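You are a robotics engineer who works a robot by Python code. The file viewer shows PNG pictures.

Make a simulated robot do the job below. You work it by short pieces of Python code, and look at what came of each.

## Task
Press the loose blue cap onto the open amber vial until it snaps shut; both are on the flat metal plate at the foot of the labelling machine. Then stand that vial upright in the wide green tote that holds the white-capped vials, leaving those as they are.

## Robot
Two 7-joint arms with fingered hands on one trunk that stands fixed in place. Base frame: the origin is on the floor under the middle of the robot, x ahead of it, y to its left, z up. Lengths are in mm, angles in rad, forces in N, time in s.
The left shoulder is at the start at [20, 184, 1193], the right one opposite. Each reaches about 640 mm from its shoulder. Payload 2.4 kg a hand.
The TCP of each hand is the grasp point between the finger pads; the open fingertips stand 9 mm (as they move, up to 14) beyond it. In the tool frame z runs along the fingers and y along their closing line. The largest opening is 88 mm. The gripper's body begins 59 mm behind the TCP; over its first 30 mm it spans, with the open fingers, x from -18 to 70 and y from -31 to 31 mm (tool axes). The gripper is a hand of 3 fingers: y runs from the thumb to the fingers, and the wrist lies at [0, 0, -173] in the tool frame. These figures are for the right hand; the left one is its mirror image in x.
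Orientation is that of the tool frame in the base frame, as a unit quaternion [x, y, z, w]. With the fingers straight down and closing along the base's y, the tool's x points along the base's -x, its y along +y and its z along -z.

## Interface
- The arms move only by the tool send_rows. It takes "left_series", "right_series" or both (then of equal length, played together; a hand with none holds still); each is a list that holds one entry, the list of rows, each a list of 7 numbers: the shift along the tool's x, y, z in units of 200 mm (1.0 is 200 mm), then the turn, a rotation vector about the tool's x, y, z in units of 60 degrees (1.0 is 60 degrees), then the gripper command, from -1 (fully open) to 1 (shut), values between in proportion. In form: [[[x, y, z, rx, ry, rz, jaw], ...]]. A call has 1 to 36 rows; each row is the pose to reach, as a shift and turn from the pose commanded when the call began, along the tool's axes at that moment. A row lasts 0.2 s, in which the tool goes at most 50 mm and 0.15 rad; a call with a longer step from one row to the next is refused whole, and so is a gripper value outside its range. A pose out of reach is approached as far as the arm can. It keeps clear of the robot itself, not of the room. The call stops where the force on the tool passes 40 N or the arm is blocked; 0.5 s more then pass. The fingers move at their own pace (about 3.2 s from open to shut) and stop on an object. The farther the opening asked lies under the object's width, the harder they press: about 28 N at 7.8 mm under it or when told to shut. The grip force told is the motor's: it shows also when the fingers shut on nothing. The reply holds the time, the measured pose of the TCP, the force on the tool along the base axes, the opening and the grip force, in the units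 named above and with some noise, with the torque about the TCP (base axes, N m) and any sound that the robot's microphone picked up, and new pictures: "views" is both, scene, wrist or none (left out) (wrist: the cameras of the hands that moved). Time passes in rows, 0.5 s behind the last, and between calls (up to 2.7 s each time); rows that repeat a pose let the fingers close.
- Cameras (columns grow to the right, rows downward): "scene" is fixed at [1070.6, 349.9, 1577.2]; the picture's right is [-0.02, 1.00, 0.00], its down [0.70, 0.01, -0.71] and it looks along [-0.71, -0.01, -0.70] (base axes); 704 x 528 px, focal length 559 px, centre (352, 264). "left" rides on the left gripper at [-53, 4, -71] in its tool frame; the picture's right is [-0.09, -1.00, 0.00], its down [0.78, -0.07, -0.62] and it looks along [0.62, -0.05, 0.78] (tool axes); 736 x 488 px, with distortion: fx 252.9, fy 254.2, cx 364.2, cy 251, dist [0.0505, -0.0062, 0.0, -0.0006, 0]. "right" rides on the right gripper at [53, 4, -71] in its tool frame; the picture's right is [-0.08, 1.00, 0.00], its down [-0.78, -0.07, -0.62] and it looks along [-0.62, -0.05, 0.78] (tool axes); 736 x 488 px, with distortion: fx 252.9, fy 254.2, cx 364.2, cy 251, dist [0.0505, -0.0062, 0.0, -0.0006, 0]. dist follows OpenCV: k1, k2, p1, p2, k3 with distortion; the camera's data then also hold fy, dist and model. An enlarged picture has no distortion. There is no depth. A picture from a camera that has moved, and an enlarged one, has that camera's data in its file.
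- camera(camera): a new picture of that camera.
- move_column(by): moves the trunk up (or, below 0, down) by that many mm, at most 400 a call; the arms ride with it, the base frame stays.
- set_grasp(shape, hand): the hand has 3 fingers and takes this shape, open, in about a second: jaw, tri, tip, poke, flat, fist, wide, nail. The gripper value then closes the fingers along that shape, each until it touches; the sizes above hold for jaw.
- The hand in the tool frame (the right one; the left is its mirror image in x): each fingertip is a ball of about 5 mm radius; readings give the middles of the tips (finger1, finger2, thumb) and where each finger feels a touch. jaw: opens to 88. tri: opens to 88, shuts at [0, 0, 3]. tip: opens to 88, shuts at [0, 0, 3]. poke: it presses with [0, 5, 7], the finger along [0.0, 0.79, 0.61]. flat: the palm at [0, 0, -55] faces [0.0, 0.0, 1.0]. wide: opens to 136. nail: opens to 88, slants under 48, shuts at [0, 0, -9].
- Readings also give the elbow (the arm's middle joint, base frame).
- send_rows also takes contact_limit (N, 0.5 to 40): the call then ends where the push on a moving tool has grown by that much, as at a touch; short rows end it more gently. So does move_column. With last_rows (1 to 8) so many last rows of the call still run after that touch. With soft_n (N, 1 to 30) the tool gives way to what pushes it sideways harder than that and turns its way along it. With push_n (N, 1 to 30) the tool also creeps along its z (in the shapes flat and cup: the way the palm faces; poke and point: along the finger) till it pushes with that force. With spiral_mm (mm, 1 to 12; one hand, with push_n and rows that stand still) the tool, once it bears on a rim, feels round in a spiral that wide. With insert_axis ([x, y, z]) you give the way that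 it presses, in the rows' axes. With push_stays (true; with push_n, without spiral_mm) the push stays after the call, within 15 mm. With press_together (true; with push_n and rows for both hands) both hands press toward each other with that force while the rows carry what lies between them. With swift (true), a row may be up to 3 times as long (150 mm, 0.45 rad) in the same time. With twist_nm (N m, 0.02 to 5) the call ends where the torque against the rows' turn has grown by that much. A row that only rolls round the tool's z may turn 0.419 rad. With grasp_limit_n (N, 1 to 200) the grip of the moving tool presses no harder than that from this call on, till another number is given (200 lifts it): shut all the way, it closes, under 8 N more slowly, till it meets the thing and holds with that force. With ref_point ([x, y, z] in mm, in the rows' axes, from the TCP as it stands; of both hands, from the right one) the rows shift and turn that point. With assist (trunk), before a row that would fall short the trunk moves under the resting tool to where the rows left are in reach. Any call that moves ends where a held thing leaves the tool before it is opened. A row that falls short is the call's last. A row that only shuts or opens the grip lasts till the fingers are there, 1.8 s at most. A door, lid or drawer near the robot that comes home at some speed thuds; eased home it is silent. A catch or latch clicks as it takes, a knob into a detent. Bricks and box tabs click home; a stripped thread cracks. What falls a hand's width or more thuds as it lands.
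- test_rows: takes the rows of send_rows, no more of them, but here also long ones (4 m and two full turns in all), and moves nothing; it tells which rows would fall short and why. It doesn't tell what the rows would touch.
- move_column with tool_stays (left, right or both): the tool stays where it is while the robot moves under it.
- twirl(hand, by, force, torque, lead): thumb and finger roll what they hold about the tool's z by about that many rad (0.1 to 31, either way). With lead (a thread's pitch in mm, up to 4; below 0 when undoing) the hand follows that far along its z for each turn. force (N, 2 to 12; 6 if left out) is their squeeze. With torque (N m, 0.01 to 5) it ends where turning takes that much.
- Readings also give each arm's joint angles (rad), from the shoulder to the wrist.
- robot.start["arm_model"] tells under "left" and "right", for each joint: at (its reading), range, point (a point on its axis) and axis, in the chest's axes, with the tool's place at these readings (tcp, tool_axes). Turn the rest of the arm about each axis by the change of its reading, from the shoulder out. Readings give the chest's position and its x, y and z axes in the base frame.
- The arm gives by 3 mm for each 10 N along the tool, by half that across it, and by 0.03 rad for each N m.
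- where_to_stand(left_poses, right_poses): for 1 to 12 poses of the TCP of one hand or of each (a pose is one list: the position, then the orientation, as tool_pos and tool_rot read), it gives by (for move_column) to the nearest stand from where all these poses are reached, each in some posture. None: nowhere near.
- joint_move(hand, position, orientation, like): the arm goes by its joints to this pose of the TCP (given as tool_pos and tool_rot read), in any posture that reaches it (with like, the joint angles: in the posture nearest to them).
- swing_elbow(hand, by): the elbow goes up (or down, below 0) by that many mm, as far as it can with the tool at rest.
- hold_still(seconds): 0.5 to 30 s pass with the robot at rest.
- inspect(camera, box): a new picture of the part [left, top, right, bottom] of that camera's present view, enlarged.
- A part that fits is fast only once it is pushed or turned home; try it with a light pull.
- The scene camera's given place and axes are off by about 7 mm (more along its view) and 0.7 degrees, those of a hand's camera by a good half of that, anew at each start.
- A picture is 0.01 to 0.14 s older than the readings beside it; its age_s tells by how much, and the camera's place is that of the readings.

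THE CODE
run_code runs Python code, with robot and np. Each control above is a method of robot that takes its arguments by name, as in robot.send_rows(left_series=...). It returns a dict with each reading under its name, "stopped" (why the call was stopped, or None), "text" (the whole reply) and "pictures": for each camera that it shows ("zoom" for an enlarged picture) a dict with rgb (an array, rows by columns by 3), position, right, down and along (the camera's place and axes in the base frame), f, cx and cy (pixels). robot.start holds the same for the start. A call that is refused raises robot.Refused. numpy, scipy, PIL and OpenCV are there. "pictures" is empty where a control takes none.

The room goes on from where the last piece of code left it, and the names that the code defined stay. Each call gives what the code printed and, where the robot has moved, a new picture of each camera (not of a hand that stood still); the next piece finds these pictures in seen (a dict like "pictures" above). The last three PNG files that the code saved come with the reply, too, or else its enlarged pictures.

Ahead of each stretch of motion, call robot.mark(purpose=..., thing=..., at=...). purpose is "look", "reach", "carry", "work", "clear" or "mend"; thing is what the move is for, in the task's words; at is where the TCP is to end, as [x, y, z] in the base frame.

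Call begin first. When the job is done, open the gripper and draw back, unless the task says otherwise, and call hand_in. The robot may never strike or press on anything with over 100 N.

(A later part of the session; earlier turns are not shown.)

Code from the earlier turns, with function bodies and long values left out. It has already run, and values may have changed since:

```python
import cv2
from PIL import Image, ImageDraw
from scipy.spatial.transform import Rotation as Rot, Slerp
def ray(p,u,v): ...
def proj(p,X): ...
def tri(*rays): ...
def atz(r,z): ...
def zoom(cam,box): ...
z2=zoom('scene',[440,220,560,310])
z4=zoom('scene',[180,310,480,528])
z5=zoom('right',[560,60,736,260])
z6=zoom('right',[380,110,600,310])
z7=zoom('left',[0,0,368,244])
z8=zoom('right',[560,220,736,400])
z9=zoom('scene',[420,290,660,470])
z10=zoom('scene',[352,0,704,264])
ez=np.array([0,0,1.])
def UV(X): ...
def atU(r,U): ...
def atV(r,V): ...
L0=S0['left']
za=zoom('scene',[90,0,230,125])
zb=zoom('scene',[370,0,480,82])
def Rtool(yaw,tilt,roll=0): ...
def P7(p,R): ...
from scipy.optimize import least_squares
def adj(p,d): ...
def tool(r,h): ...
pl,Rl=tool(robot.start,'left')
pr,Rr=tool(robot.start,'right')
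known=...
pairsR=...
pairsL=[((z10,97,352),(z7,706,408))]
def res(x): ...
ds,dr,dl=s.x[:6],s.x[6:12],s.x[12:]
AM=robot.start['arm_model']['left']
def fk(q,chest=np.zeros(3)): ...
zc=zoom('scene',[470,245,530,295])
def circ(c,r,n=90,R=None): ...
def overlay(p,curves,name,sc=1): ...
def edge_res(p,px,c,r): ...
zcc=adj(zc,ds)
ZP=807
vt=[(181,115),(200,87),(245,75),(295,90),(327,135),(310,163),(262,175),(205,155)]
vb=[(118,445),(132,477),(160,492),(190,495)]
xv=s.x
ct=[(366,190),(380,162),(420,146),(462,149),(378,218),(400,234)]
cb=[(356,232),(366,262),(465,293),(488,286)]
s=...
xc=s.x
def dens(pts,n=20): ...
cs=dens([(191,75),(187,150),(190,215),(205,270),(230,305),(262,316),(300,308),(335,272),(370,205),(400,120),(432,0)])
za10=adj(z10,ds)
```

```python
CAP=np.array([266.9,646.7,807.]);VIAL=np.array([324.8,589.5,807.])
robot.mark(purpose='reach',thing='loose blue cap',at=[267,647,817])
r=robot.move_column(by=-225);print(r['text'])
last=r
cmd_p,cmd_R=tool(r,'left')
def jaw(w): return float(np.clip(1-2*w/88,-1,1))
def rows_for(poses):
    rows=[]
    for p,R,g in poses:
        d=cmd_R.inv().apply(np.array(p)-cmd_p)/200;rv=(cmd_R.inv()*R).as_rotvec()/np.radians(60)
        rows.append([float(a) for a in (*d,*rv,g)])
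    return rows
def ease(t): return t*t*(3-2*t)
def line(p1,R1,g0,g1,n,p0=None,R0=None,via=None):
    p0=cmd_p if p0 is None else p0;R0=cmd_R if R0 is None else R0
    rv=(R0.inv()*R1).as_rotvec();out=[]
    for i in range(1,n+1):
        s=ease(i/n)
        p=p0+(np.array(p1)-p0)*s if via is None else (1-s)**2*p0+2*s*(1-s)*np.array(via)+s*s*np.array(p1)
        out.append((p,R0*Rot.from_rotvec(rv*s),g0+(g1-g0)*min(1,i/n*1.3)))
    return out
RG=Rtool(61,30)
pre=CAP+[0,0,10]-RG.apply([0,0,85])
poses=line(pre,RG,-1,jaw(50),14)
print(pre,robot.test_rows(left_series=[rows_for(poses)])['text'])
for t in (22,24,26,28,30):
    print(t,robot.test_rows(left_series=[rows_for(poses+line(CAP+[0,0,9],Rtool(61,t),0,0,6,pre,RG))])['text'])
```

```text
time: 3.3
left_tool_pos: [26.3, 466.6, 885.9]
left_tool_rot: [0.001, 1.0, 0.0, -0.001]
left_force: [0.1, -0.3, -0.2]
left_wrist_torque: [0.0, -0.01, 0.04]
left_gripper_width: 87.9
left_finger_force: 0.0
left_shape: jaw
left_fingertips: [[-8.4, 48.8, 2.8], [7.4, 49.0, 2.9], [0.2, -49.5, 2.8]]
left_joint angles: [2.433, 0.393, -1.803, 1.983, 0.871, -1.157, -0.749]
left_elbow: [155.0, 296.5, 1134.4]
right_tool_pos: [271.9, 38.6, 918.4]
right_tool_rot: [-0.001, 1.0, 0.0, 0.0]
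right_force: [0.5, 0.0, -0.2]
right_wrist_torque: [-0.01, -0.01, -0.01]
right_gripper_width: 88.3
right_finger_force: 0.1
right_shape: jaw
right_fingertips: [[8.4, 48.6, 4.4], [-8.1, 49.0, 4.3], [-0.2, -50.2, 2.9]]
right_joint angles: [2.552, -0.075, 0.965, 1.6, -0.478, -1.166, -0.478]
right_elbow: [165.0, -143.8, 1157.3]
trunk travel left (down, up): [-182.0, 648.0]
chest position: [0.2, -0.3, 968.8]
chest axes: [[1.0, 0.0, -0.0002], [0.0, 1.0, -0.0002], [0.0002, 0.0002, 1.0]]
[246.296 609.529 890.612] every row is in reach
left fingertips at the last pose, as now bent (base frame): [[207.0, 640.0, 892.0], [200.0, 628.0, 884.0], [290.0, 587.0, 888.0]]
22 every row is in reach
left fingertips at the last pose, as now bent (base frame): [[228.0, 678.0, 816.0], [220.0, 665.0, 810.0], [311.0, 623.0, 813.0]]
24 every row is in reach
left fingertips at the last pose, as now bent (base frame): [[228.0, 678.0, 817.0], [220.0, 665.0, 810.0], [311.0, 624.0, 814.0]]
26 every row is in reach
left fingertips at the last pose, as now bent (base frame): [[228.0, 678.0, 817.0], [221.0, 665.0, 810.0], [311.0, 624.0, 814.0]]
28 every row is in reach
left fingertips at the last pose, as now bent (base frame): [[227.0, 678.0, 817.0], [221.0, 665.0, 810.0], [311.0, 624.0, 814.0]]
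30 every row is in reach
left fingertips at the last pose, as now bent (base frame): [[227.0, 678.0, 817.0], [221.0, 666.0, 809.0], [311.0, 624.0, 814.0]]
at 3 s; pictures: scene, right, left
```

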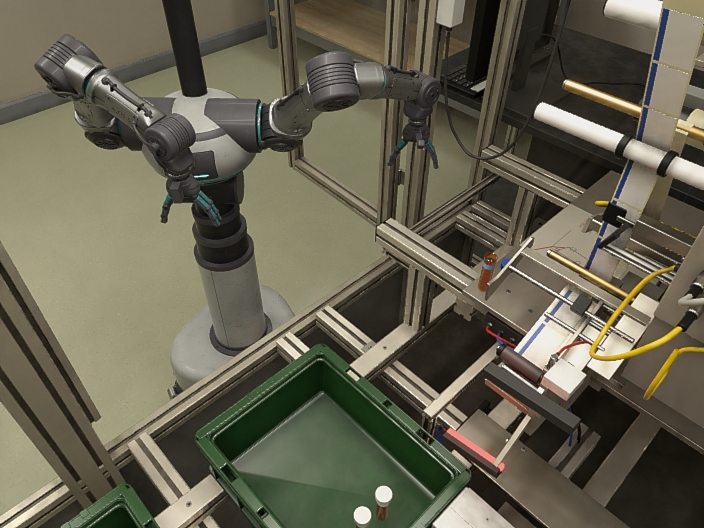

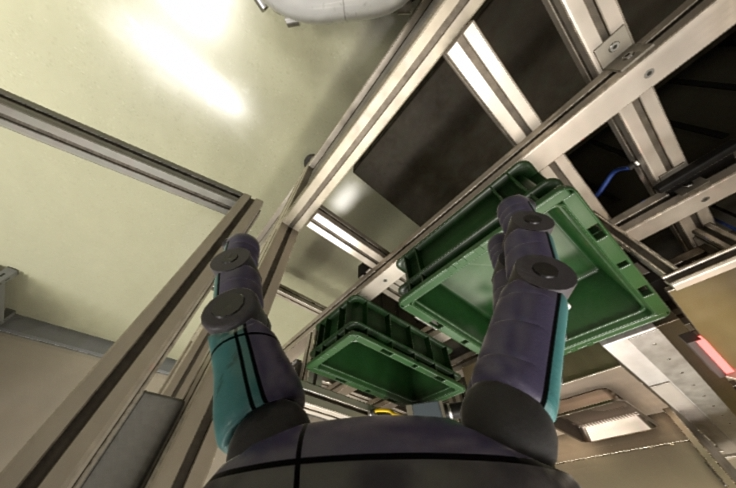

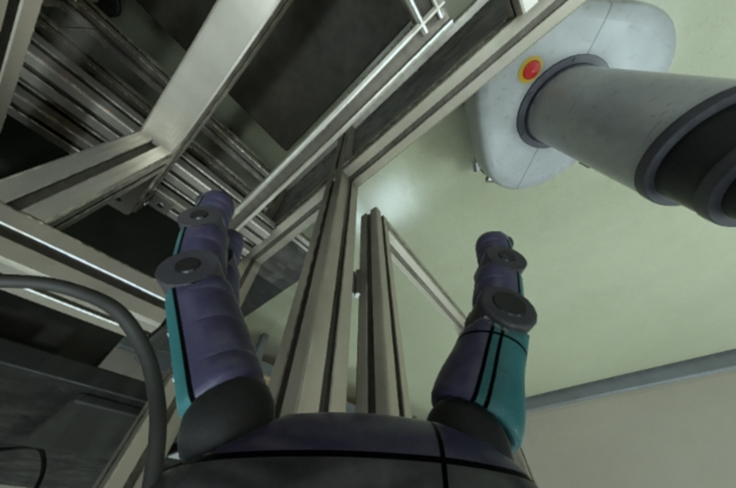

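```python
cmd_p=np.array([25.7,466.0,885.6]);cmd_R=Rot.from_quat([0,1,0,0]);cmd_g=-1
def brief(r):
    print('\n'.join(l for l in r['text'].split('\n') if not l.startswith('right_') and not l.startswith('chest axes')))
def send(poses,**kw):
    global cmd_p,cmd_R,cmd_g,last
    r=robot.send_rows(left_series=[rows_for(poses)],**kw);last=r
    if r['stopped'] is None: cmd_p,cmd_R,cmd_g=np.array(poses[-1][0],float),poses[-1][1],poses[-1][2]
    else:
        cmd_p=tool(r,'left')[0];print('STOPPED',r['stopped'])
    brief(r);p,R=tool(r,'left');print('err',p-cmd_p,np.degrees((R*cmd_R.inv()).as_rotvec()))
    return r
RG=Rtool(61,26)
pre=CAP+[0,0,10]-RG.apply([0,0,80])
r=send(line(pre,RG,-1,jaw(50),14))
zl1=zoom('left',[250,60,610,300]);zs1=zoom('scene',[430,190,570,295]);r1=r
```

```text
time: 6.6
left_tool_pos: [249.3, 616.1, 889.4]
left_tool_rot: [-0.495, 0.839, 0.114, 0.194]
left_force: [0.6, 0.0, -0.9]
left_wrist_torque: [0.0, -0.02, 0.0]
left_gripper_width: 49.3
left_finger_force: 0.0
left_shape: jaw
left_fingertips: [[-8.0, 29.8, 2.8], [8.3, 30.2, 3.5], [-0.4, -30.5, 3.1]]
left_joint angles: [2.033, 0.532, -1.487, 1.093, 1.312, -1.094, 0.986]
left_elbow: [196.0, 329.6, 1051.6]
left joints allow a turn about the tool's z of: [4.887, -1.92]
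trunk travel left (down, up): [-182.0, 648.0]
chest position: [0.2, -0.3, 968.6]
err [-0.598  0.073  0.496] [-0.01  -0.045  0.07 ]
at 7 s; pictures: scene, left, 064_zoom.png, 065_zoom.png
```

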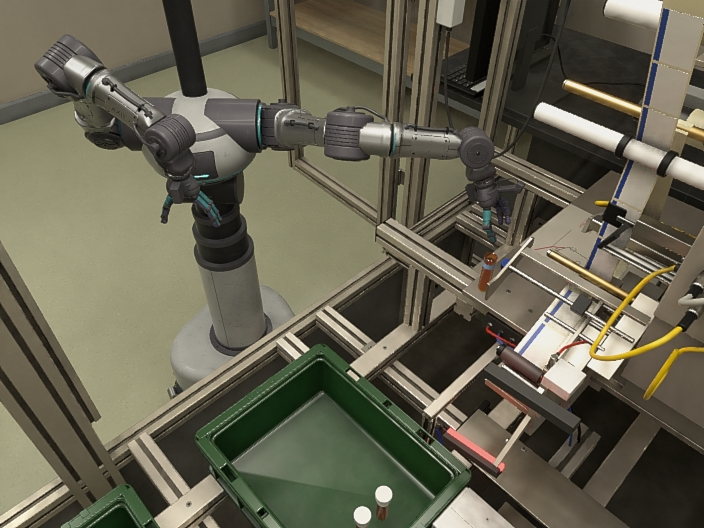

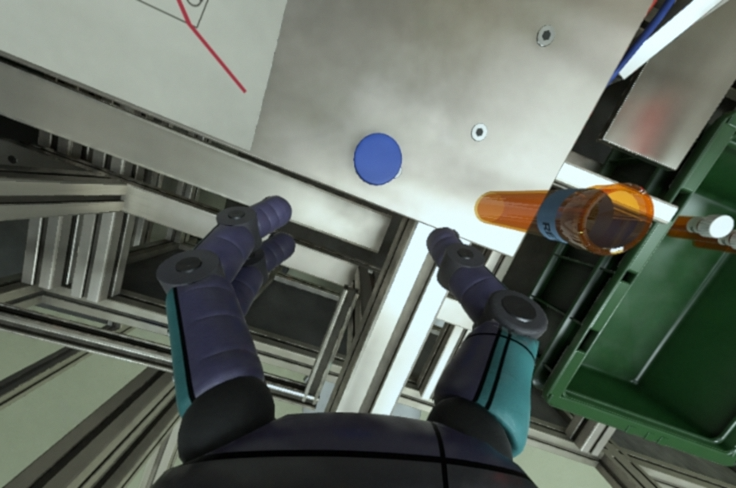

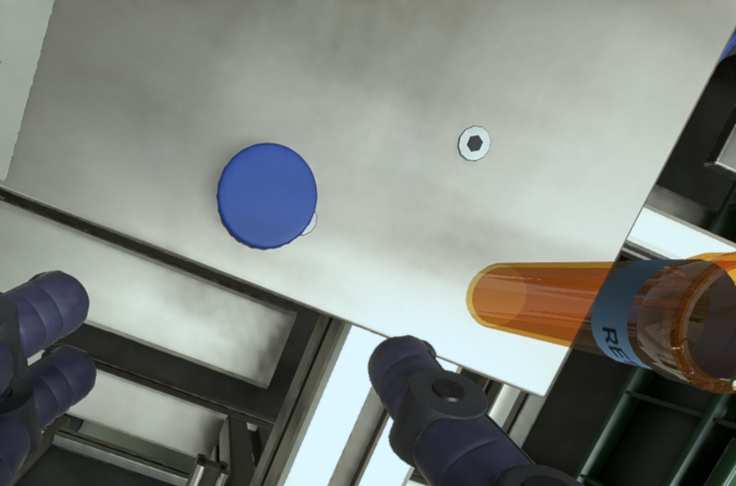

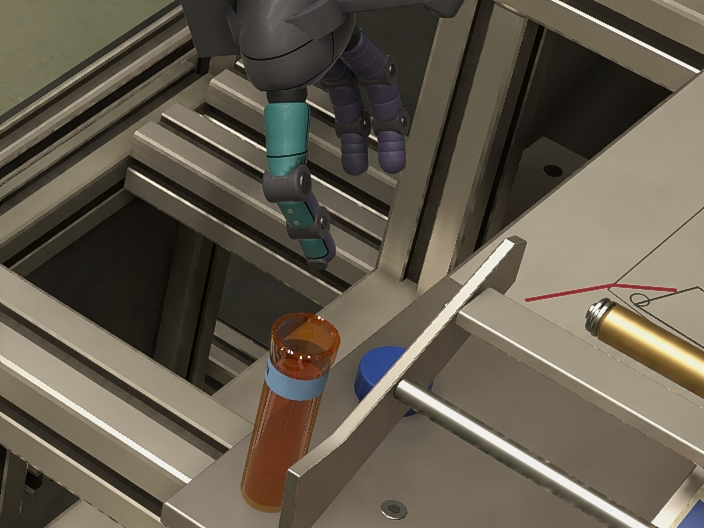

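```python
zl2=zoom('left',[240,140,480,300]);zl3=zoom('left',[460,150,670,290]);zs2=zoom('scene',[465,200,535,252])
```

```text
at 7 s; pictures: 067_zoom.png, 068_zoom.png, 069_zoom.png
```

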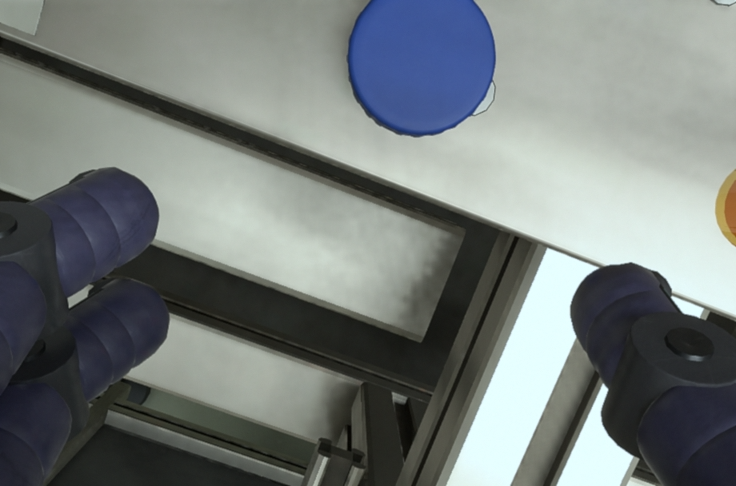

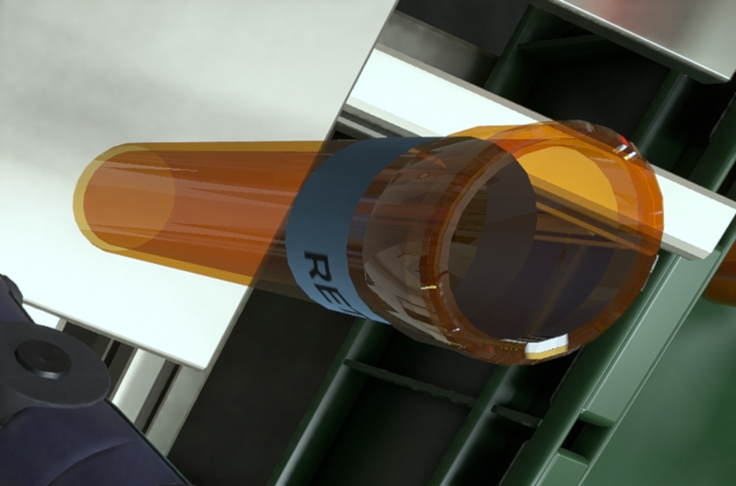

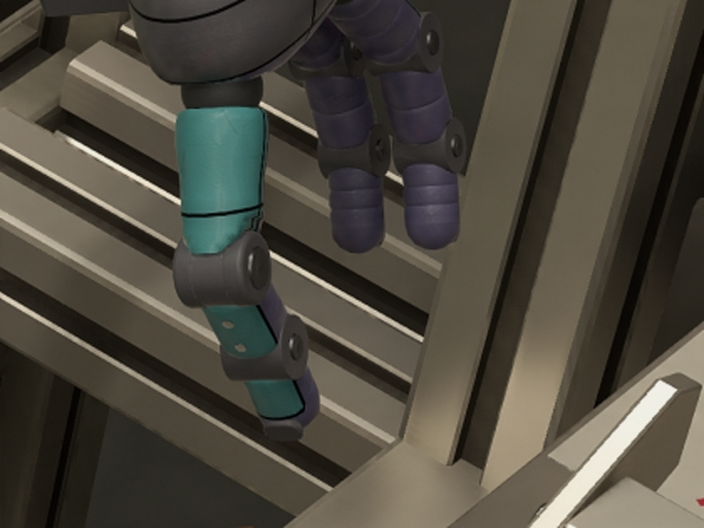

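```python
L1=seen['left']
p1,R1=tool(r1,'left')
def adjL(p,R,d): return adj(p,np.concatenate([R.apply(d[:3]),R.apply(d[3:])]))
def blue_contour(p,step=6):
    a=np.array(p['rgb']).astype(int);m=((a[...,2]-a[...,0]>35)&(a[...,2]-a[...,1]>25)).astype(np.uint8)
    cs,_=cv2.findContours(m,cv2.RETR_EXTERNAL,cv2.CHAIN_APPROX_NONE);c=max(cs,key=cv2.contourArea)[:,0];return c[::step].astype(float)
capc=blue_contour(zl1,20)
balls=[(zl2,p1,R1,[-8,30,3],[(159,212),(150,187),(130,172),(153,240)]),(zl2,p1,R1,[8.1,30.1,3.3],[(170,315),(160,290),(140,280),(162,345)]),
       (zl2,p1,R1,[-.2,-30.5,3],[(570,310),(580,282),(603,266),(630,263),(576,335)])]
known2=known+[(zs2,(357,226),p1+R1.apply([8.1,30.1,3.3])),(zs2,(432,221),p1+R1.apply([-8,30,3]))]
plate=[((zc,440,489),(zl1,474,143)),((z2,132,413),(zl3,203,369)),((z2,555,174),(L1,245,92)),((z9,324,61),(L1,545,35))]
vt2=[(424,265),(433,310),(470,350),(515,365),(575,350),(630,305),(663,225),(652,170),(615,132),(570,121),(510,139),(455,190)]
vb2=[(73,205),(82,172),(105,150),(130,143),(80,232),(105,252)]
def res(x,show=False):
    ds,dr,dl=x[:6],x[6:12],x[12:18];zp=x[18];v=x[19:24];c=x[24:28];rb=x[28];o={}
    o['known']=np.concatenate([np.cross(X-ray(adj(p,ds),*px)[0],ray(adj(p,ds),*px)[1])/(1.5 if i<4 else .8) for i,(p,px,X) in enumerate(known2)])
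    t=[]
    for a,b in pairsR:
        o1,d1=ray(adj(a[0],ds),*a[1:]);o2,d2=ray(adj(b[0],dr),*b[1:]);n=np.cross(d1,d2);t.append((o1-o2)@n/np.linalg.norm(n)/3)
    o['R']=t;t=[]
    for p,pp,R,cc,pxs in balls:
        X=pp+R.apply(cc)
        for px in pxs:
            oo,d=ray(adjL(p,R,dl),*px);t.append((np.linalg.norm(np.cross(X-oo,d))-rb)/.4)
    o['balls']=t;t=[]
    for a,b in plate: t+=list((atz(ray(adj(a[0],ds),*a[1:]),zp)-atz(ray(adjL(b[0],R1,dl),*b[1:]),zp))[:2]/.8)
    o['plate']=t;S=adj(zc,ds);A=adjL(zl3,R1,dl);B=adjL(zl1,R1,dl)
    T=np.array([v[0],v[1],zp+v[2]]);Bt=np.array([v[0],v[1],zp])
    o['vial']=np.array(edge_res(S,vt,T,v[3])+edge_res(S,vb,Bt,v[4])+edge_res(A,vt2,T,v[3])+edge_res(A,vb2,Bt,v[4]))/.5
    T=np.array([c[0],c[1],zp+c[2]]);Bt=np.array([c[0],c[1],zp])
    o['cap']=np.array(edge_res(S,ct,T,c[3]-.5)+edge_res(S,cb,Bt,c[3])+edge_res(B,capc,T-[0,0,1],c[3]))/.5
    o['prior']=list(ds[:3]/5)+list(ds[3:]/.008)+list(dr[:3]/2.5)+list(dr[3:]/.005)+list(dl[:3]/2.5)+list(dl[3:]/.005)+[(rb-5.3)/.4]
    if show:
        for k in o:print(k,np.round(o[k],1))
    return np.concatenate(list(o.values()))
x0=np.concatenate([ds,dr,np.zeros(6),[807,324.8,589.5,80,12.3,11,266.9,646.7,11,14.7,5.3]])
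s=least_squares(res,x0,x_scale=np.concatenate([np.tile([1,1,1,.001,.001,.001],3),np.ones(11)]));res(s.x,True);X1=s.x
print(X1[:6],X1[12:18],X1[18:]);print(np.sqrt(np.diag(np.linalg.inv(s.jac.T@s.jac)))[12:])
```

```text
known [ 0.3 -1.1 -0.8  0.2 -0.3 -0.6  0.   0.3 -0.3 -0.6  1.   0.6  0.1 -0.2 -0.2 -0.4 -0.2  0.5]
R [ 0.  -0.   0.2  0.2 -0.6  0.6  0.2 -0.2]
balls [-0.3 -0.5 -1.2  0.3  0.2  1.1  0.4 -0.4 -0.1 -0.3 -0.1  0.7  0.6]
plate [-1.   0.4  3.  -1.3 -0.1  1.  -1.1  0. ]
vial [ 0.1 -0.3  0.5  0.1  0.2  0.3  0.7  0.2 -0.3 -0.4 -0.5 -0.4  0.1 -0.2 -0.4  0.2 -0.  -0.1 -0.  -0.2 -0.1  0.1 -0.4 -0.8 -0.4 -0.1  0.2  0.6  0.2
  1.1]
cap [ 0.8 -0.1  0.3  1.2  1.2  0.4 -0.8  0.5 -0.1  0.2  0.1 -0.2 -0.1 -0.4 -0.4 -0.1 -0.2 -0.4 -0.6 -0.5 -0.4 -0.2 -0.1  0.  -0.1]
prior [-0.5 -0.   0.5  0.7  1.3  0.7  0.1 -0.2  0.  -0.4 -0.1 -0.4 -0.3 -0.4 -1.5 -0.2  1.4 -1.6  0.5]
[-2.606 -0.216  2.384  0.006  0.011  0.005] [-0.734 -1.069 -3.651 -0.001  0.007 -0.008] [812.165 331.591 587.193  81.67   12.134   9.908 274.767 643.705  11.18   14.276   5.491]
[0.47  0.43  0.643 0.004 0.003 0.003 0.751 0.422 0.381 0.369 0.123 0.188 0.329 0.322 0.393 0.125 0.17 ]
at 7 s; pictures: none, as the robot has not moved
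```

```python
ZP=X1[18];CAP=np.array([X1[24],X1[25],ZP]);VIAL=np.array([X1[19],X1[20],ZP])
RG=Rtool(61,24.5)
G=CAP+[0,0,9.3]-RG.apply([0,0.4,3])
poses=line(G+[0,0,5],RG,cmd_g,jaw(41),9,via=G+[0,0,30]+RG.apply([3,0,0]))
print(robot.test_rows(left_series=[rows_for(poses)])['text'])
robot.mark(purpose='reach',thing='loose blue cap',at=[float(a) for a in G])
r2=send(poses)
zl4=zoom('left',[240,140,480,300]);zs3=zoom('scene',[470,238,540,290])
```

```text
every row is in reach
left fingertips at the last pose, as now bent (base frame): [[253.0, 664.0, 830.0], [246.0, 652.0, 823.0], [302.0, 628.0, 826.0]]
time: 8.8
left_tool_pos: [273.6, 643.1, 829.2]
left_tool_rot: [-0.498, 0.841, 0.108, 0.183]
left_force: [-0.4, 0.7, 0.0]
left_wrist_torque: [0.0, -0.01, 0.03]
left_gripper_width: 40.5
left_finger_force: 0.1
left_shape: jaw
left_fingertips: [[-8.5, 26.2, 3.2], [7.7, 25.3, 3.3], [-0.2, -26.0, 3.1]]
left_joint angles: [1.803, 0.759, -1.337, 0.66, 1.3, -1.065, 1.218]
left_elbow: [173.8, 365.9, 998.6]
left joints allow a turn about the tool's z of: [4.189, -1.745]
trunk travel left (down, up): [-182.0, 648.0]
chest position: [0.2, -0.3, 968.6]
err [-0.914  0.677  0.005] [ 0.011 -0.046  0.256]
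at 9 s; pictures: scene, left, 072_zoom.png, 073_zoom.png
```

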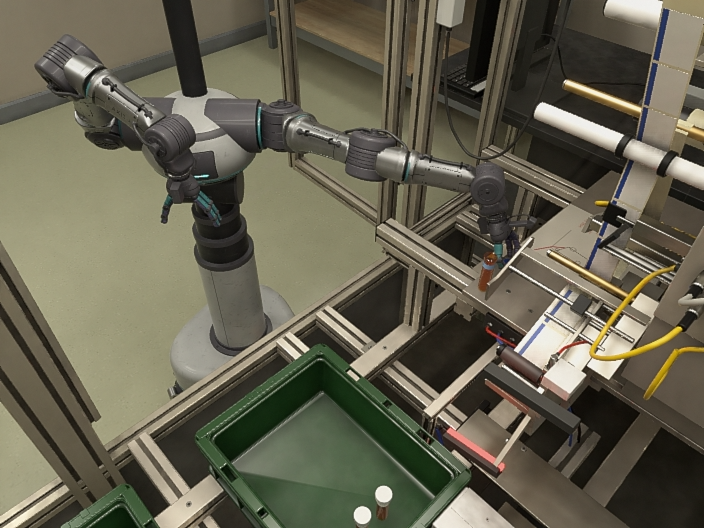

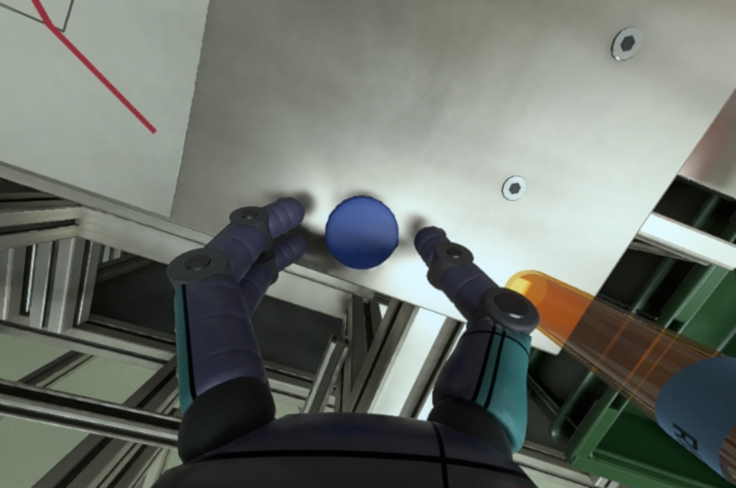

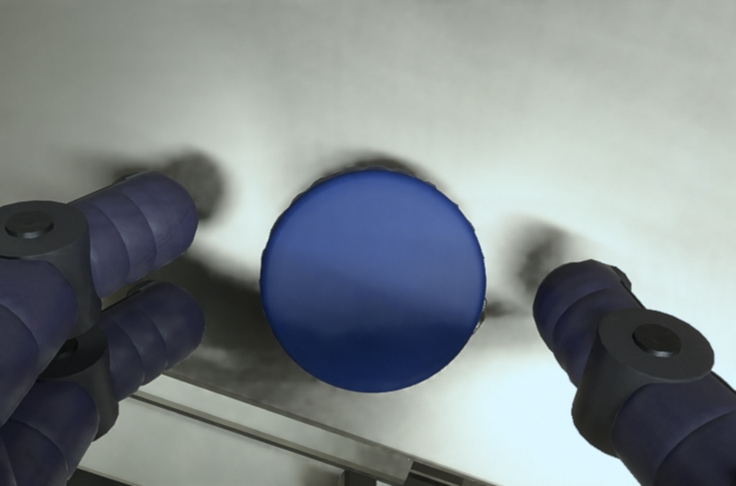

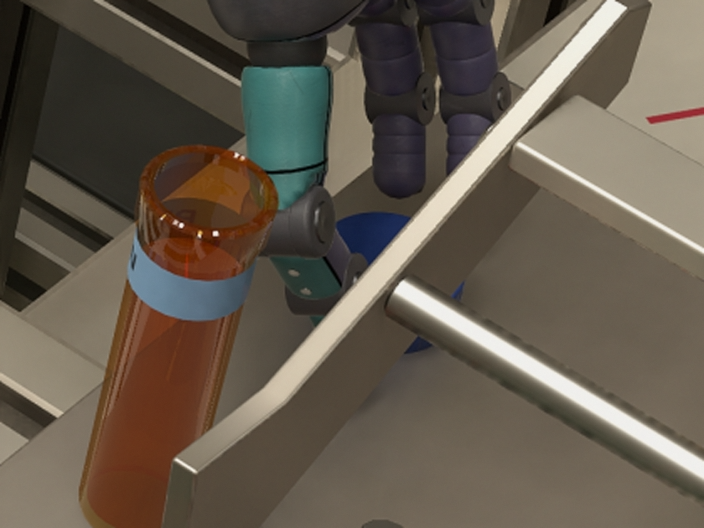

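```python
L2=seen['left'];p2,R2=tool(r2,'left')
capc2=[(373,170),(325,181),(285,215),(263,285),(275,335),(310,375),(372,392),(430,376),(468,340),(486,280),(470,225),(425,183)]
balls+=[(zl4,p2,R2,[-8.2,25.8,3.2],[(198,215),(188,190),(165,175),(190,245)]),(zl4,p2,R2,[7.9,25.6,3.2],[(205,320),(195,297),(175,283),(195,350)]),
        (zl4,p2,R2,[-.1,-26,3],[(532,310),(542,282),(565,264),(590,260),(540,335)])]
known2+=[(zs3,(399,172),p2+R2.apply([7.9,25.6,3.2]))]
pl2=[((zl1,474,143),(L2,514,188)),((L1,245,92),(L2,155,131)),((L1,545,35),(L2,627,44)),((L1,251,150),(L2,171,217))]
plate=[plate[0],plate[2],plate[3]]
def res2(x,show=False):
    dl=x[12:18];zp=x[18];c=x[24:28];e=np.array([*x[29:32]]);t=[]
    def c2(p):
        q=adjL(p,R2,dl);q['position']=q['position']+e;return q
    for a,b in pl2: t+=list((atz(ray(adjL(a[0],R1,dl),*a[1:]),zp)-atz(ray(c2(b[0]),*b[1:]),zp))[:2]/.5)
    t2=np.array(edge_res(c2(zl4),capc2,np.array([c[0],c[1],zp+c[2]-.5]),c[3]-.1))/.3
    if show:print(np.round(t,1),np.round(t2,1))
    return np.concatenate([res(x[:29],show),t,t2,e/.6])
s=least_squares(res2,np.concatenate([X1,np.zeros(3)]),x_scale=np.concatenate([np.tile([1,1,1,.001,.001,.001],3),np.ones(14)]));res2(s.x,True);X2=s.x
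print(X2[:6],X2[12:18],X2[18:]);print(np.sqrt(np.diag(np.linalg.inv(s.jac.T@s.jac)))[12:])
print(cmd_p,p2)
```

```text
[ 0.5  0.  -0.9  0.2 -0.4  1.   0.4  0.9] [ 0.1  0.1 -0.4 -0.8 -0.1  0.6 -0.2 -0.6 -0.5 -0.2 -0.4 -0.3]
known [ 0.3 -1.2 -0.8  0.2 -0.4 -0.6  0.1 -0.1 -0.1 -0.6  0.6  0.6  0.4 -0.2 -0.6 -0.1 -0.2  0.1  0.5 -0.4 -0.7]
R [ 0.1 -0.   0.2  0.2 -0.5  0.6  0.1 -0.3]
balls [-0.3  0.7  0.7 -1.2  0.3  2.4  2.2 -2.  -0.6  0.5  1.4  2.3 -1.1  0.9 -0.9 -3.3  2.1  0.2 -0.6 -1.2  0.3  0.9 -1.1 -2.1 -1.9  2.1]
plate [-0.3  0.5 -0.4  0.7 -0.1  0.6]
vial [ 0.4 -0.1  0.7  0.2  0.2  0.2  0.6  0.3 -0.6 -0.1 -0.1 -0.1  0.  -0.3 -0.6 -0.1 -0.3 -0.3 -0.2 -0.2  0.   0.3 -0.2 -0.7 -0.2 -0.1 -0.1 -0.1  0.4
  0.9]
cap [ 1.1  0.3  0.6  1.5  1.4  0.5 -0.4  1.1  0.3  0.5  0.3  0.   0.1 -0.3 -0.4 -0.2 -0.3 -0.5 -0.6 -0.5 -0.3 -0.1  0.1  0.3  0.2]
prior [-0.4  0.2  0.5  0.8  1.3  0.8  0.1 -0.2  0.  -0.3 -0.1 -0.3 -0.7 -0.6 -1.2 -0.5  1.9 -0.9  1. ]
[-2.04   0.785  2.73   0.006  0.01   0.007] [-1.704 -1.391 -2.995 -0.002  0.01  -0.004] [812.477 331.668 587.831  81.264  12.1    10.102 274.943 644.28   10.931  14.203   5.68    0.288   1.235   0.739]
[0.419 0.375 0.556 0.003 0.003 0.003 0.635 0.38  0.335 0.361 0.121 0.196 0.259 0.262 0.372 0.096 0.134 0.234 0.254 0.324]
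[274.514 642.423 829.195] [273.6 643.1 829.2]
at 9 s; pictures: none, as the robot has not moved
```

```python
rs=[robot.camera(camera='left') for i in range(6)]
print(rs[0].keys())
for r in rs: print(r.get('left_tool_pos'),r.get('left_tool_rot'),r['pictures']['left']['position'],r['pictures']['left']['along'],r.get('time'))
for p in (L1,zl1,zl2,zl3): print(R1.inv().apply(p['position']-p1),R1.inv().apply(p['along']))
for p in (L2,zl4): print(R2.inv().apply(p['position']-p2),R2.inv().apply(p['along']))
print(Rl.inv().apply(L0['position']-pl),Rl.inv().apply(L0['along']))
```

```text
dict_keys(['stopped', 'text', 'taken', 'pictures'])
None None [278.2 661.2 914.6] [-0.067 -0.235 -0.97 ] None
None None [278.2 661.2 914.6] [-0.067 -0.235 -0.97 ] None
None None [278.2 661.2 914.6] [-0.067 -0.235 -0.97 ] None
None None [278.2 661.2 914.6] [-0.067 -0.235 -0.97 ] None
None None [278.2 661.2 914.6] [-0.067 -0.235 -0.97 ] None
None None [278.2 661.2 914.6] [-0.067 -0.235 -0.97 ] None
[-54.027   4.693 -70.334] [ 0.62  -0.053  0.783]
[-54.027   4.693 -70.334] [ 0.62  -0.053  0.783]
[-54.027   4.693 -70.334] [ 0.62  -0.053  0.783]
[-54.027   4.693 -70.334] [ 0.62  -0.053  0.783]
[-51.908   4.619 -70.186] [ 0.619 -0.054  0.784]
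[-51.908   4.619 -70.186] [ 0.619 -0.054  0.784]
[-54.148   5.408 -70.708] [ 0.619 -0.053  0.784]
at 9 s; pictures: none, as the robot has not moved
```

```python
MOUNT={k:R1.inv().apply(L1[k]) for k in('right','down','along')};MOUNT['position']=np.array([-53.2,4.5,-70.7])
def camL(p,pos,R,d):
    q=dict(p);Rd=R*Rot.from_rotvec(d[3:]);q['position']=pos+R.apply(MOUNT['position']+d[:3])
    for k in('right','down','along'):q[k]=Rd.apply(MOUNT[k])
    return q
m1=(p1+pre)/2;m2=(p2+cmd_p)/2
def res3(x,show=False):
    ds,dr,dl=x[:6],x[6:12],x[12:18];zp=x[18];v=x[19:24];c=x[24:28];rb=x[28];o={}
    q1=m1+x[29:32];q2=m2+x[32:35]
    c1=lambda p:camL(p,q1,R1,dl);c2=lambda p:camL(p,q2,R2,dl)
    kn=known+[(zs2,(357,226),q1+R1.apply([8.1,30.1,3.3])),(zs2,(432,221),q1+R1.apply([-8,30,3])),(zs3,(399,172),q2+R2.apply([7.9,25.6,3.2]))]
    o['known']=np.concatenate([np.cross(X-ray(adj(p,ds),*px)[0],ray(adj(p,ds),*px)[1])/(1.5 if i<4 else .5) for i,(p,px,X) in enumerate(kn)])
    t=[]
    for a,b in pairsR:
        o1,d1=ray(adj(a[0],ds),*a[1:]);o2,d2=ray(adj(b[0],dr),*b[1:]);n=np.cross(d1,d2);t.append((o1-o2)@n/np.linalg.norm(n)/3)
    o['R']=t;t=[]
    for p,pp,R,cc,pxs in balls:
        X=pp+R.apply(cc)
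        for px in pxs:
            oo,d=ray(camL(p,pp,R,dl),*px);t.append((np.linalg.norm(np.cross(X-oo,d))-rb)/.4)
    o['balls']=t;t=[]
    for a,b in plate: t+=list((atz(ray(adj(a[0],ds),*a[1:]),zp)-atz(ray(c1(b[0]),*b[1:]),zp))[:2]/.7)
    for a,b in pl2: t+=list((atz(ray(c1(a[0]),*a[1:]),zp)-atz(ray(c2(b[0]),*b[1:]),zp))[:2]/.5)
    o['plate']=t;S=adj(zc,ds);A=c1(zl3);B=c1(zl1)
    T=np.array([v[0],v[1],zp+v[2]]);Bt=np.array([v[0],v[1],zp])
    o['vial']=np.array(edge_res(S,vt,T,v[3])+edge_res(S,vb,Bt,v[4])+edge_res(A,vt2,T,v[3])+edge_res(A,vb2,Bt,v[4]))/.4
    T=np.array([c[0],c[1],zp+c[2]]);Bt=np.array([c[0],c[1],zp])
    o['cap']=np.array(edge_res(S,ct,T,c[3]-.5)+edge_res(S,cb,Bt,c[3])+edge_res(B,capc,T-[0,0,1],c[3])+edge_res(c2(zl4),capc2,T-[0,0,.5],c[3]-.1))/.4
    o['prior']=list(ds[:3]/5)+list(ds[3:]/.008)+list(dr[:3]/2.5)+list(dr[3:]/.005)+list(dl[:3]/2.5)+list(dl[3:]/.005)+[(rb-5.3)/.4]+list(x[29:35]/.6)
    if show:
        for k in o:print(k,np.round(o[k],1))
    return np.concatenate(list(o.values()))
s=least_squares(res3,np.concatenate([X1,np.zeros(6)]),x_scale=np.concatenate([np.tile([1,1,1,.001,.001,.001],3),np.ones(17)]));res3(s.x,True);X3=s.x
print(X3[:6],X3[12:18],X3[18:]);print(np.sqrt(np.diag(np.linalg.inv(s.jac.T@s.jac)))[12:])
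ds,dr,dl=X3[:6],X3[6:12],X3[12:18]
q2=m2+X3[32:35];ZP=X3[18];CAP=np.array([X3[24],X3[25],ZP]);VIAL=np.array([X3[19],X3[20],ZP])
G=CAP+[0,0,9.3]-RG.apply([0,0.4,3]);print(q2,G,G-q2)
```

```text
known [ 0.3 -1.2 -0.7  0.2 -0.4 -0.5  0.1  0.1 -0.2 -0.7  0.8  0.7  0.3  0.  -0.4 -0.6  0.1  0.7  0.4 -0.4 -0.6]
R [-0.  -0.   0.2  0.2 -0.6  0.6  0.2 -0.2]
balls [-0.2 -0.2 -0.8  0.1  0.2  1.3  0.7 -0.6 -0.4 -0.5 -0.2  0.8  0.3  0.3 -0.5 -1.8  0.8 -0.   0.1  0.3 -0.7  0.3 -0.4 -0.1  0.8  0.8]
plate [-0.4  0.4 -0.   0.8 -0.4  0.2  0.  -0.6 -0.3  0.  -0.6 -0.   0.8  1. ]
vial [ 0.2 -0.3  0.8  0.3  0.3  0.3  0.8  0.3 -0.9 -0.3 -0.1 -0.1  0.2 -0.1 -0.4  0.3 -0.  -0.2 -0.2 -0.4 -0.2 -0.  -0.6 -1.1 -0.3  0.   0.2  0.3  0.2
  0.8]
cap [ 1.2  0.2  0.7  1.7  1.5  0.5 -0.6  1.4  0.3  0.5  0.1 -0.2 -0.  -0.4 -0.4 -0.1 -0.3 -0.5 -0.8 -0.8 -0.7 -0.4 -0.2 -0.  -0.1  0.2  0.2 -0.3 -0.7
 -0.3  0.2 -0.4 -0.6 -0.4 -0.1 -0.2 -0.1]
prior [-0.5 -0.2  0.5  0.8  1.3  0.6  0.1 -0.3  0.  -0.4 -0.1 -0.4 -0.7 -0.5 -1.4 -0.3  1.2 -1.1  0.5  0.1 -0.3  0.3 -0.3  0.1 -0.1]
[-2.73  -1.211  2.286  0.006  0.01   0.005] [-1.651 -1.14  -3.419 -0.001  0.006 -0.005] [812.739 331.877 586.993  81.203  12.111  10.098 275.246 643.601  10.839  14.268   5.514   0.06   -0.158   0.164  -0.158   0.081  -0.066]
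[0.364 0.367 0.465 0.003 0.002 0.003 0.643 0.508 0.482 0.32  0.101 0.161 0.454 0.448 0.312 0.088 0.119 0.43  0.415 0.43  0.432 0.435 0.452]
[273.899 642.842 829.131] [274.993 642.319 824.769] [ 1.094 -0.523 -4.362]
at 9 s; pictures: none, as the robot has not moved
```

```python
tgt=cmd_p+(G-q2)+[0,0,-.2]
r=send(line(tgt,RG,cmd_g,jaw(36),3),contact_limit=3)
if r['stopped'] is None:
    r=send([(cmd_p,cmd_R,1.0)]*2,grasp_limit_n=12)
r3=r
zl5=zoom('left',[240,140,480,300]);zs4=zoom('scene',[470,238,540,290])
```

```text
time: 9.7
left_tool_pos: [276.0, 643.4, 824.2]
left_tool_rot: [-0.497, 0.841, 0.108, 0.184]
left_force: [-0.5, -0.2, 0.6]
left_wrist_torque: [0.03, -0.02, -0.02]
left_gripper_width: 36.3
left_finger_force: 0.2
left_shape: jaw
left_fingertips: [[-8.4, 23.2, 3.1], [7.7, 23.0, 3.5], [0.5, -24.1, 3.0]]
left_touch: [-, [10.9, 24.3, 9.2], -]
left_joint angles: [1.789, 0.759, -1.325, 0.653, 1.302, -1.056, 1.223]
left_elbow: [173.4, 367.0, 995.5]
left joints allow a turn about the tool's z of: [4.189, -1.745]
trunk travel left (down, up): [-182.0, 648.0]
chest position: [0.2, -0.3, 968.6]
err [ 0.392  1.5   -0.433] [ 0.088 -0.13   0.148]
time: 11.3
left_tool_pos: [276.1, 643.4, 824.5]
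left_tool_rot: [-0.496, 0.842, 0.109, 0.183]
left_force: [0.9, -0.2, -0.1]
left_mean force: [0.26, 0.09, 0.52]
left_wrist_torque: [0.02, 0.0, -0.02]
left_gripper_width: 23.3
left_finger_force: 8.5
left_shape: jaw
left_fingertips: [[-8.5, 16.1, 3.2], [8.3, 16.5, 3.4], [-0.1, -16.4, 2.3]]
left_touch: [[-5.4, 14.4, 4.5], [6.1, 13.3, 3.7], [-0.6, -13.2, 2.6]]
left_joint angles: [1.789, 0.759, -1.325, 0.653, 1.302, -1.056, 1.222]
left_elbow: [174.5, 369.0, 994.6]
left joints allow a turn about the tool's z of: [4.189, -1.745]
trunk travel left (down, up): [-182.0, 648.0]
chest position: [0.2, -0.4, 968.6]
err [ 0.492  1.5   -0.133] [0.137 0.057 0.028]
at 11 s; pictures: scene, left, 083_zoom.png, 084_zoom.png
```

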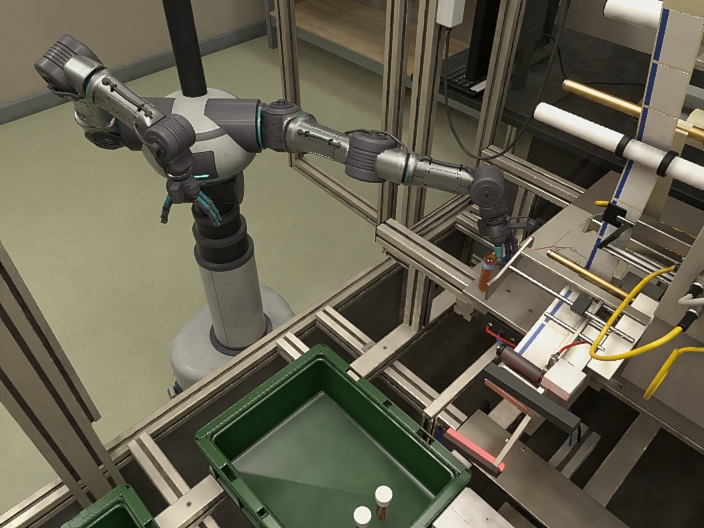

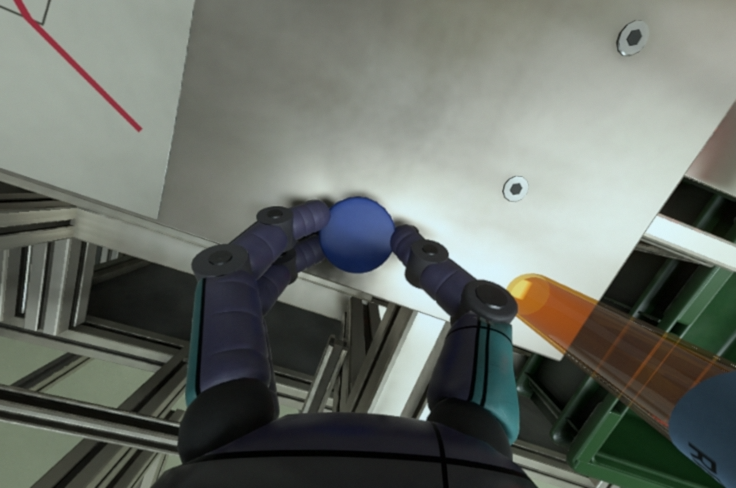

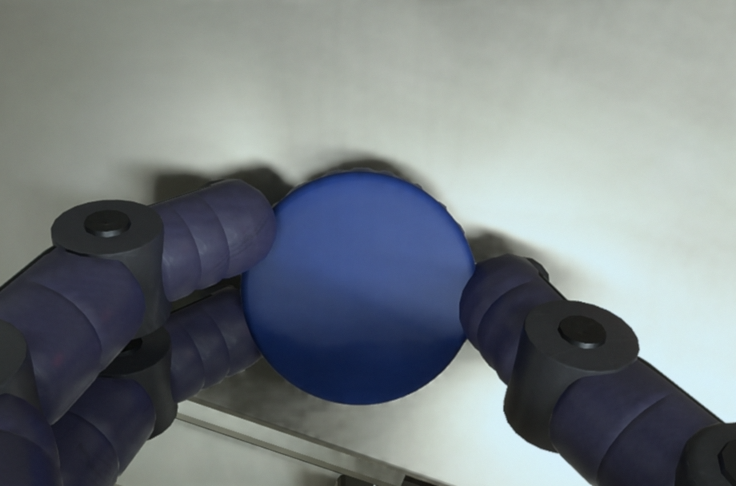

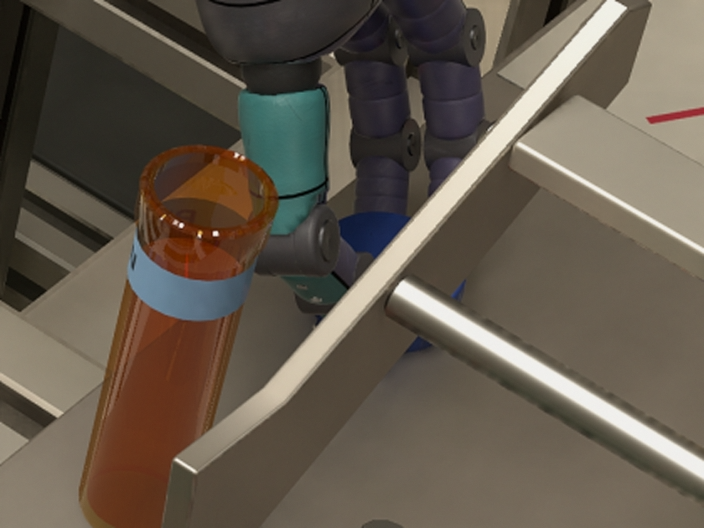

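```python
A9=adj(z9,ds);A8=adj(z8,dr);A2=adj(z2,ds)
b=min((tri(ray(A8,715,105),ray(A9,*c))+(c,) for c in dens([(294,186),(440,3)],100)),key=lambda t:t[1][0]);print(UV(b[0]),b[1:])
X,e=tri(ray(A9,228,172),ray(A8,640,122));print('roller',UV(X),e)
Xc=atU(ray(A9,420,27),UV(b[0])[0]);print('web under rod',UV(Xc))
Xb=atz(ray(A2,408,280),Xc[2]+5);print('bracket far face',UV(Xb),'vial',UV(VIAL))
print([UV(atU(ray(A2,*px),UV(Xb)[0])) for px in [(555,104),(293,378),(276,473)]])
p3,R3=tool(r3,'left')
capc3=[(358,172),(310,183),(280,204),(243,290),(255,345),(295,388),(358,405),(420,388),(455,358),(474,265),(455,220),(410,184)]
C=camL(zl5,cmd_p,cmd_R,dl)
s=least_squares(lambda x:edge_res(C,capc3,x,14.17),[275,643,823]);print(s.x,s.fun,s.x-cmd_p)
capoff=s.x-cmd_p
zs5=zoom('scene',[465,195,565,270])
Z=adj(zs5,ds)
overlay(Z,[cmd_p+cmd_R.apply(dens([(-70,-6,-59),(-70,14,-59),(-70,14,-89),(-70,-6,-89),(-70,-6,-59)]))],'o.png')
```

```text
[808.158  47.88  895.997] ([0.0, 0.0], array([305.798, 171.212]))
roller [782.123  14.251 900.947] [0.0, 0.0]
web under rod [808.158 137.589 939.387]
bracket far face [712.352 130.669 944.387] vial [649.739 180.394 812.739]
[array([712.352, 192.214, 972.203]), array([712.352,  77.651, 943.06 ]), array([712.352,  82.001, 901.758])]
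[275.271 643.316 823.007] [ 0.104  0.058 -0.081 -0.213  0.084  0.163 -0.029 -0.086  0.051 -0.12   0.052  0.009] [-0.337  1.417 -1.626]
at 11 s; pictures: o.png
```

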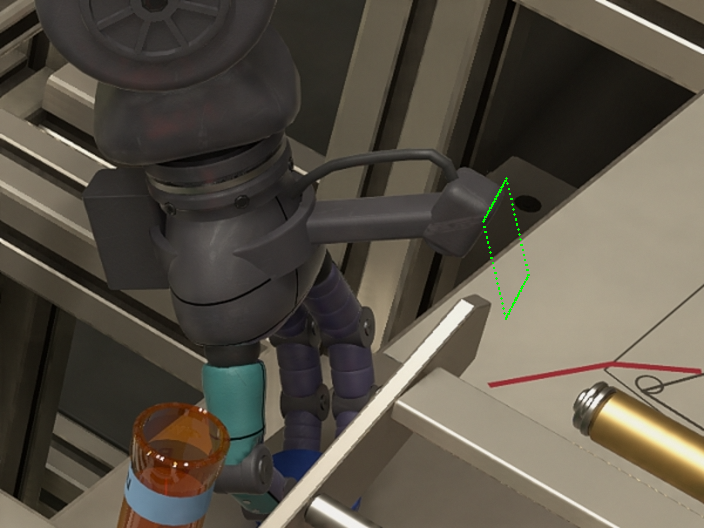

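```python
er=np.array([np.cos(np.radians(61)),np.sin(np.radians(61)),0]);ey=np.cross(ez,er)
VT=VIAL+[0,0,X3[21]]
over=VT+[0,0,12.0]-np.array([capoff[0],capoff[1],0])   # TCP when cap's lower edge is level with the rim
near=over+[0,0,12]-22*er
poses=line(near,RG,1,1,12,via=cmd_p+[0,0,105]-16*er)
t=robot.test_rows(left_series=[rows_for(poses)])['text'];print(t)
robot.mark(purpose='carry',thing='loose blue cap',at=[float(a) for a in over])
if t.startswith('every'):
    r4=send(poses);cmd4=cmd_p.copy()
    zl6=zoom('left',[240,130,480,290]);zs6=zoom('scene',[450,222,530,282])
```

```text
every row is in reach
left fingertips at the last pose, as now bent (base frame): [[312.0, 582.0, 918.0], [304.0, 569.0, 912.0], [336.0, 559.0, 916.0]]
time: 14.0
left_tool_pos: [322.3, 566.8, 916.3]
left_tool_rot: [-0.497, 0.841, 0.109, 0.184]
left_force: [-0.3, -0.2, -0.3]
left_wrist_torque: [-0.03, -0.01, 0.0]
left_gripper_width: 21.8
left_finger_force: 8.8
left_shape: jaw
left_fingertips: [[-8.0, 15.0, 3.5], [8.3, 16.8, 4.0], [-0.1, -16.4, 2.3]]
left_touch: [[-4.9, 14.4, 7.9], [6.2, 15.7, 3.8], [0.8, -12.2, 2.8]]
left_joint angles: [1.974, 0.36, -1.536, 0.998, 1.286, -1.218, 1.257]
left_elbow: [216.4, 293.5, 1049.7]
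left joints allow a turn about the tool's z of: [5.061, -1.745]
trunk travel left (down, up): [-182.0, 648.0]
chest position: [0.3, -0.4, 968.5]
err [ 0.751  0.465 -1.642] [ 0.185 -0.073  0.169]
at 14 s; pictures: scene, left, 089_zoom.png, 090_zoom.png
```

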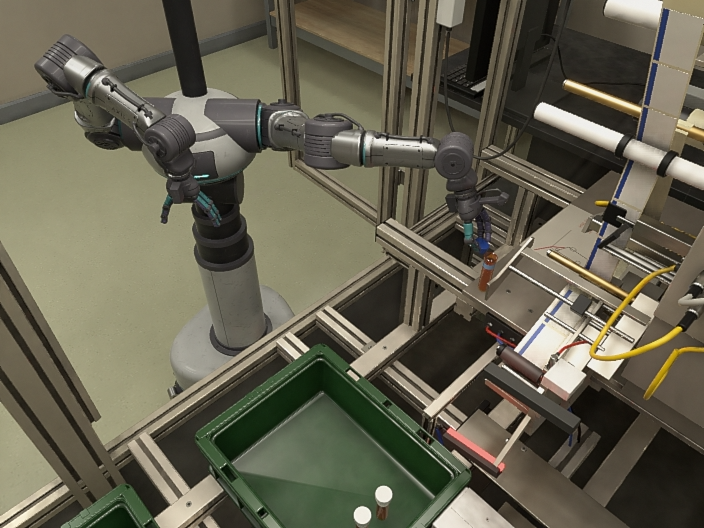

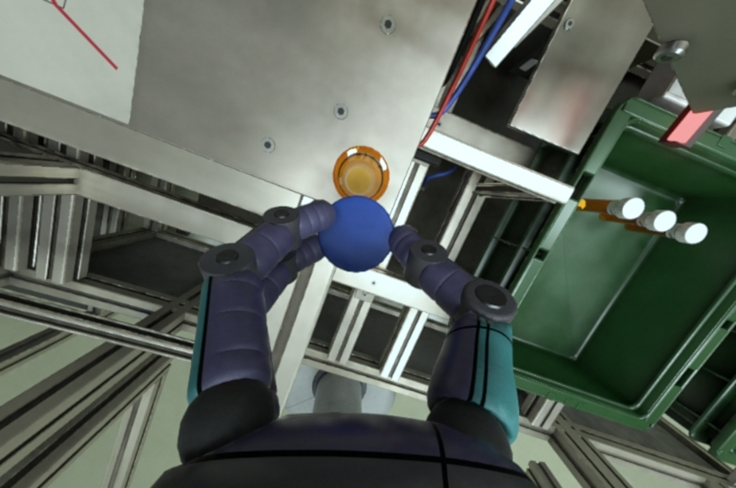

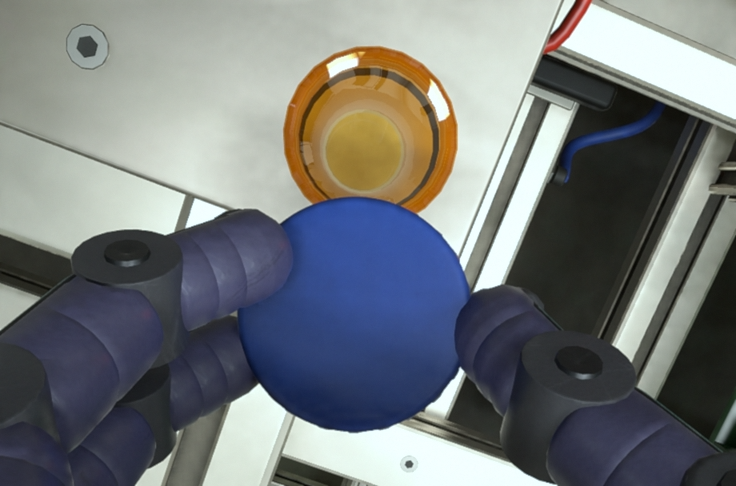

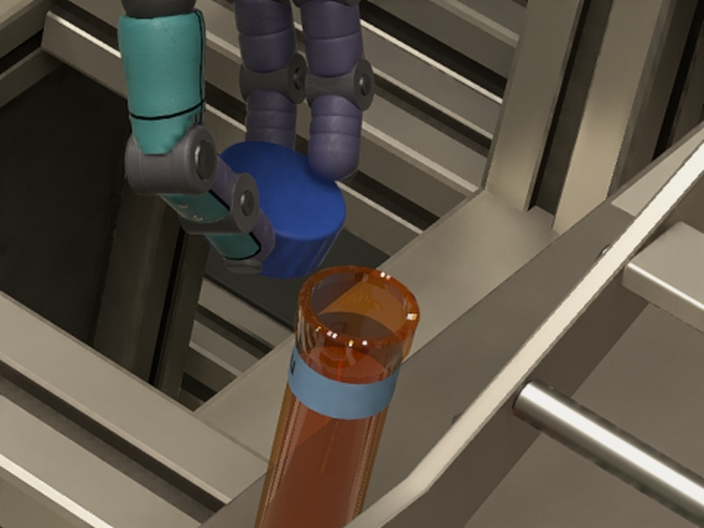

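```python
zs7=zoom('scene',[464,230,504,264]);zl7=zoom('left',[290,185,425,280])
print(zs7['rgb'].shape,zl7['rgb'].shape)
```

```text
(528, 704, 3) (486, 736, 3)
at 14 s; pictures: 092_zoom.png, 093_zoom.png
```

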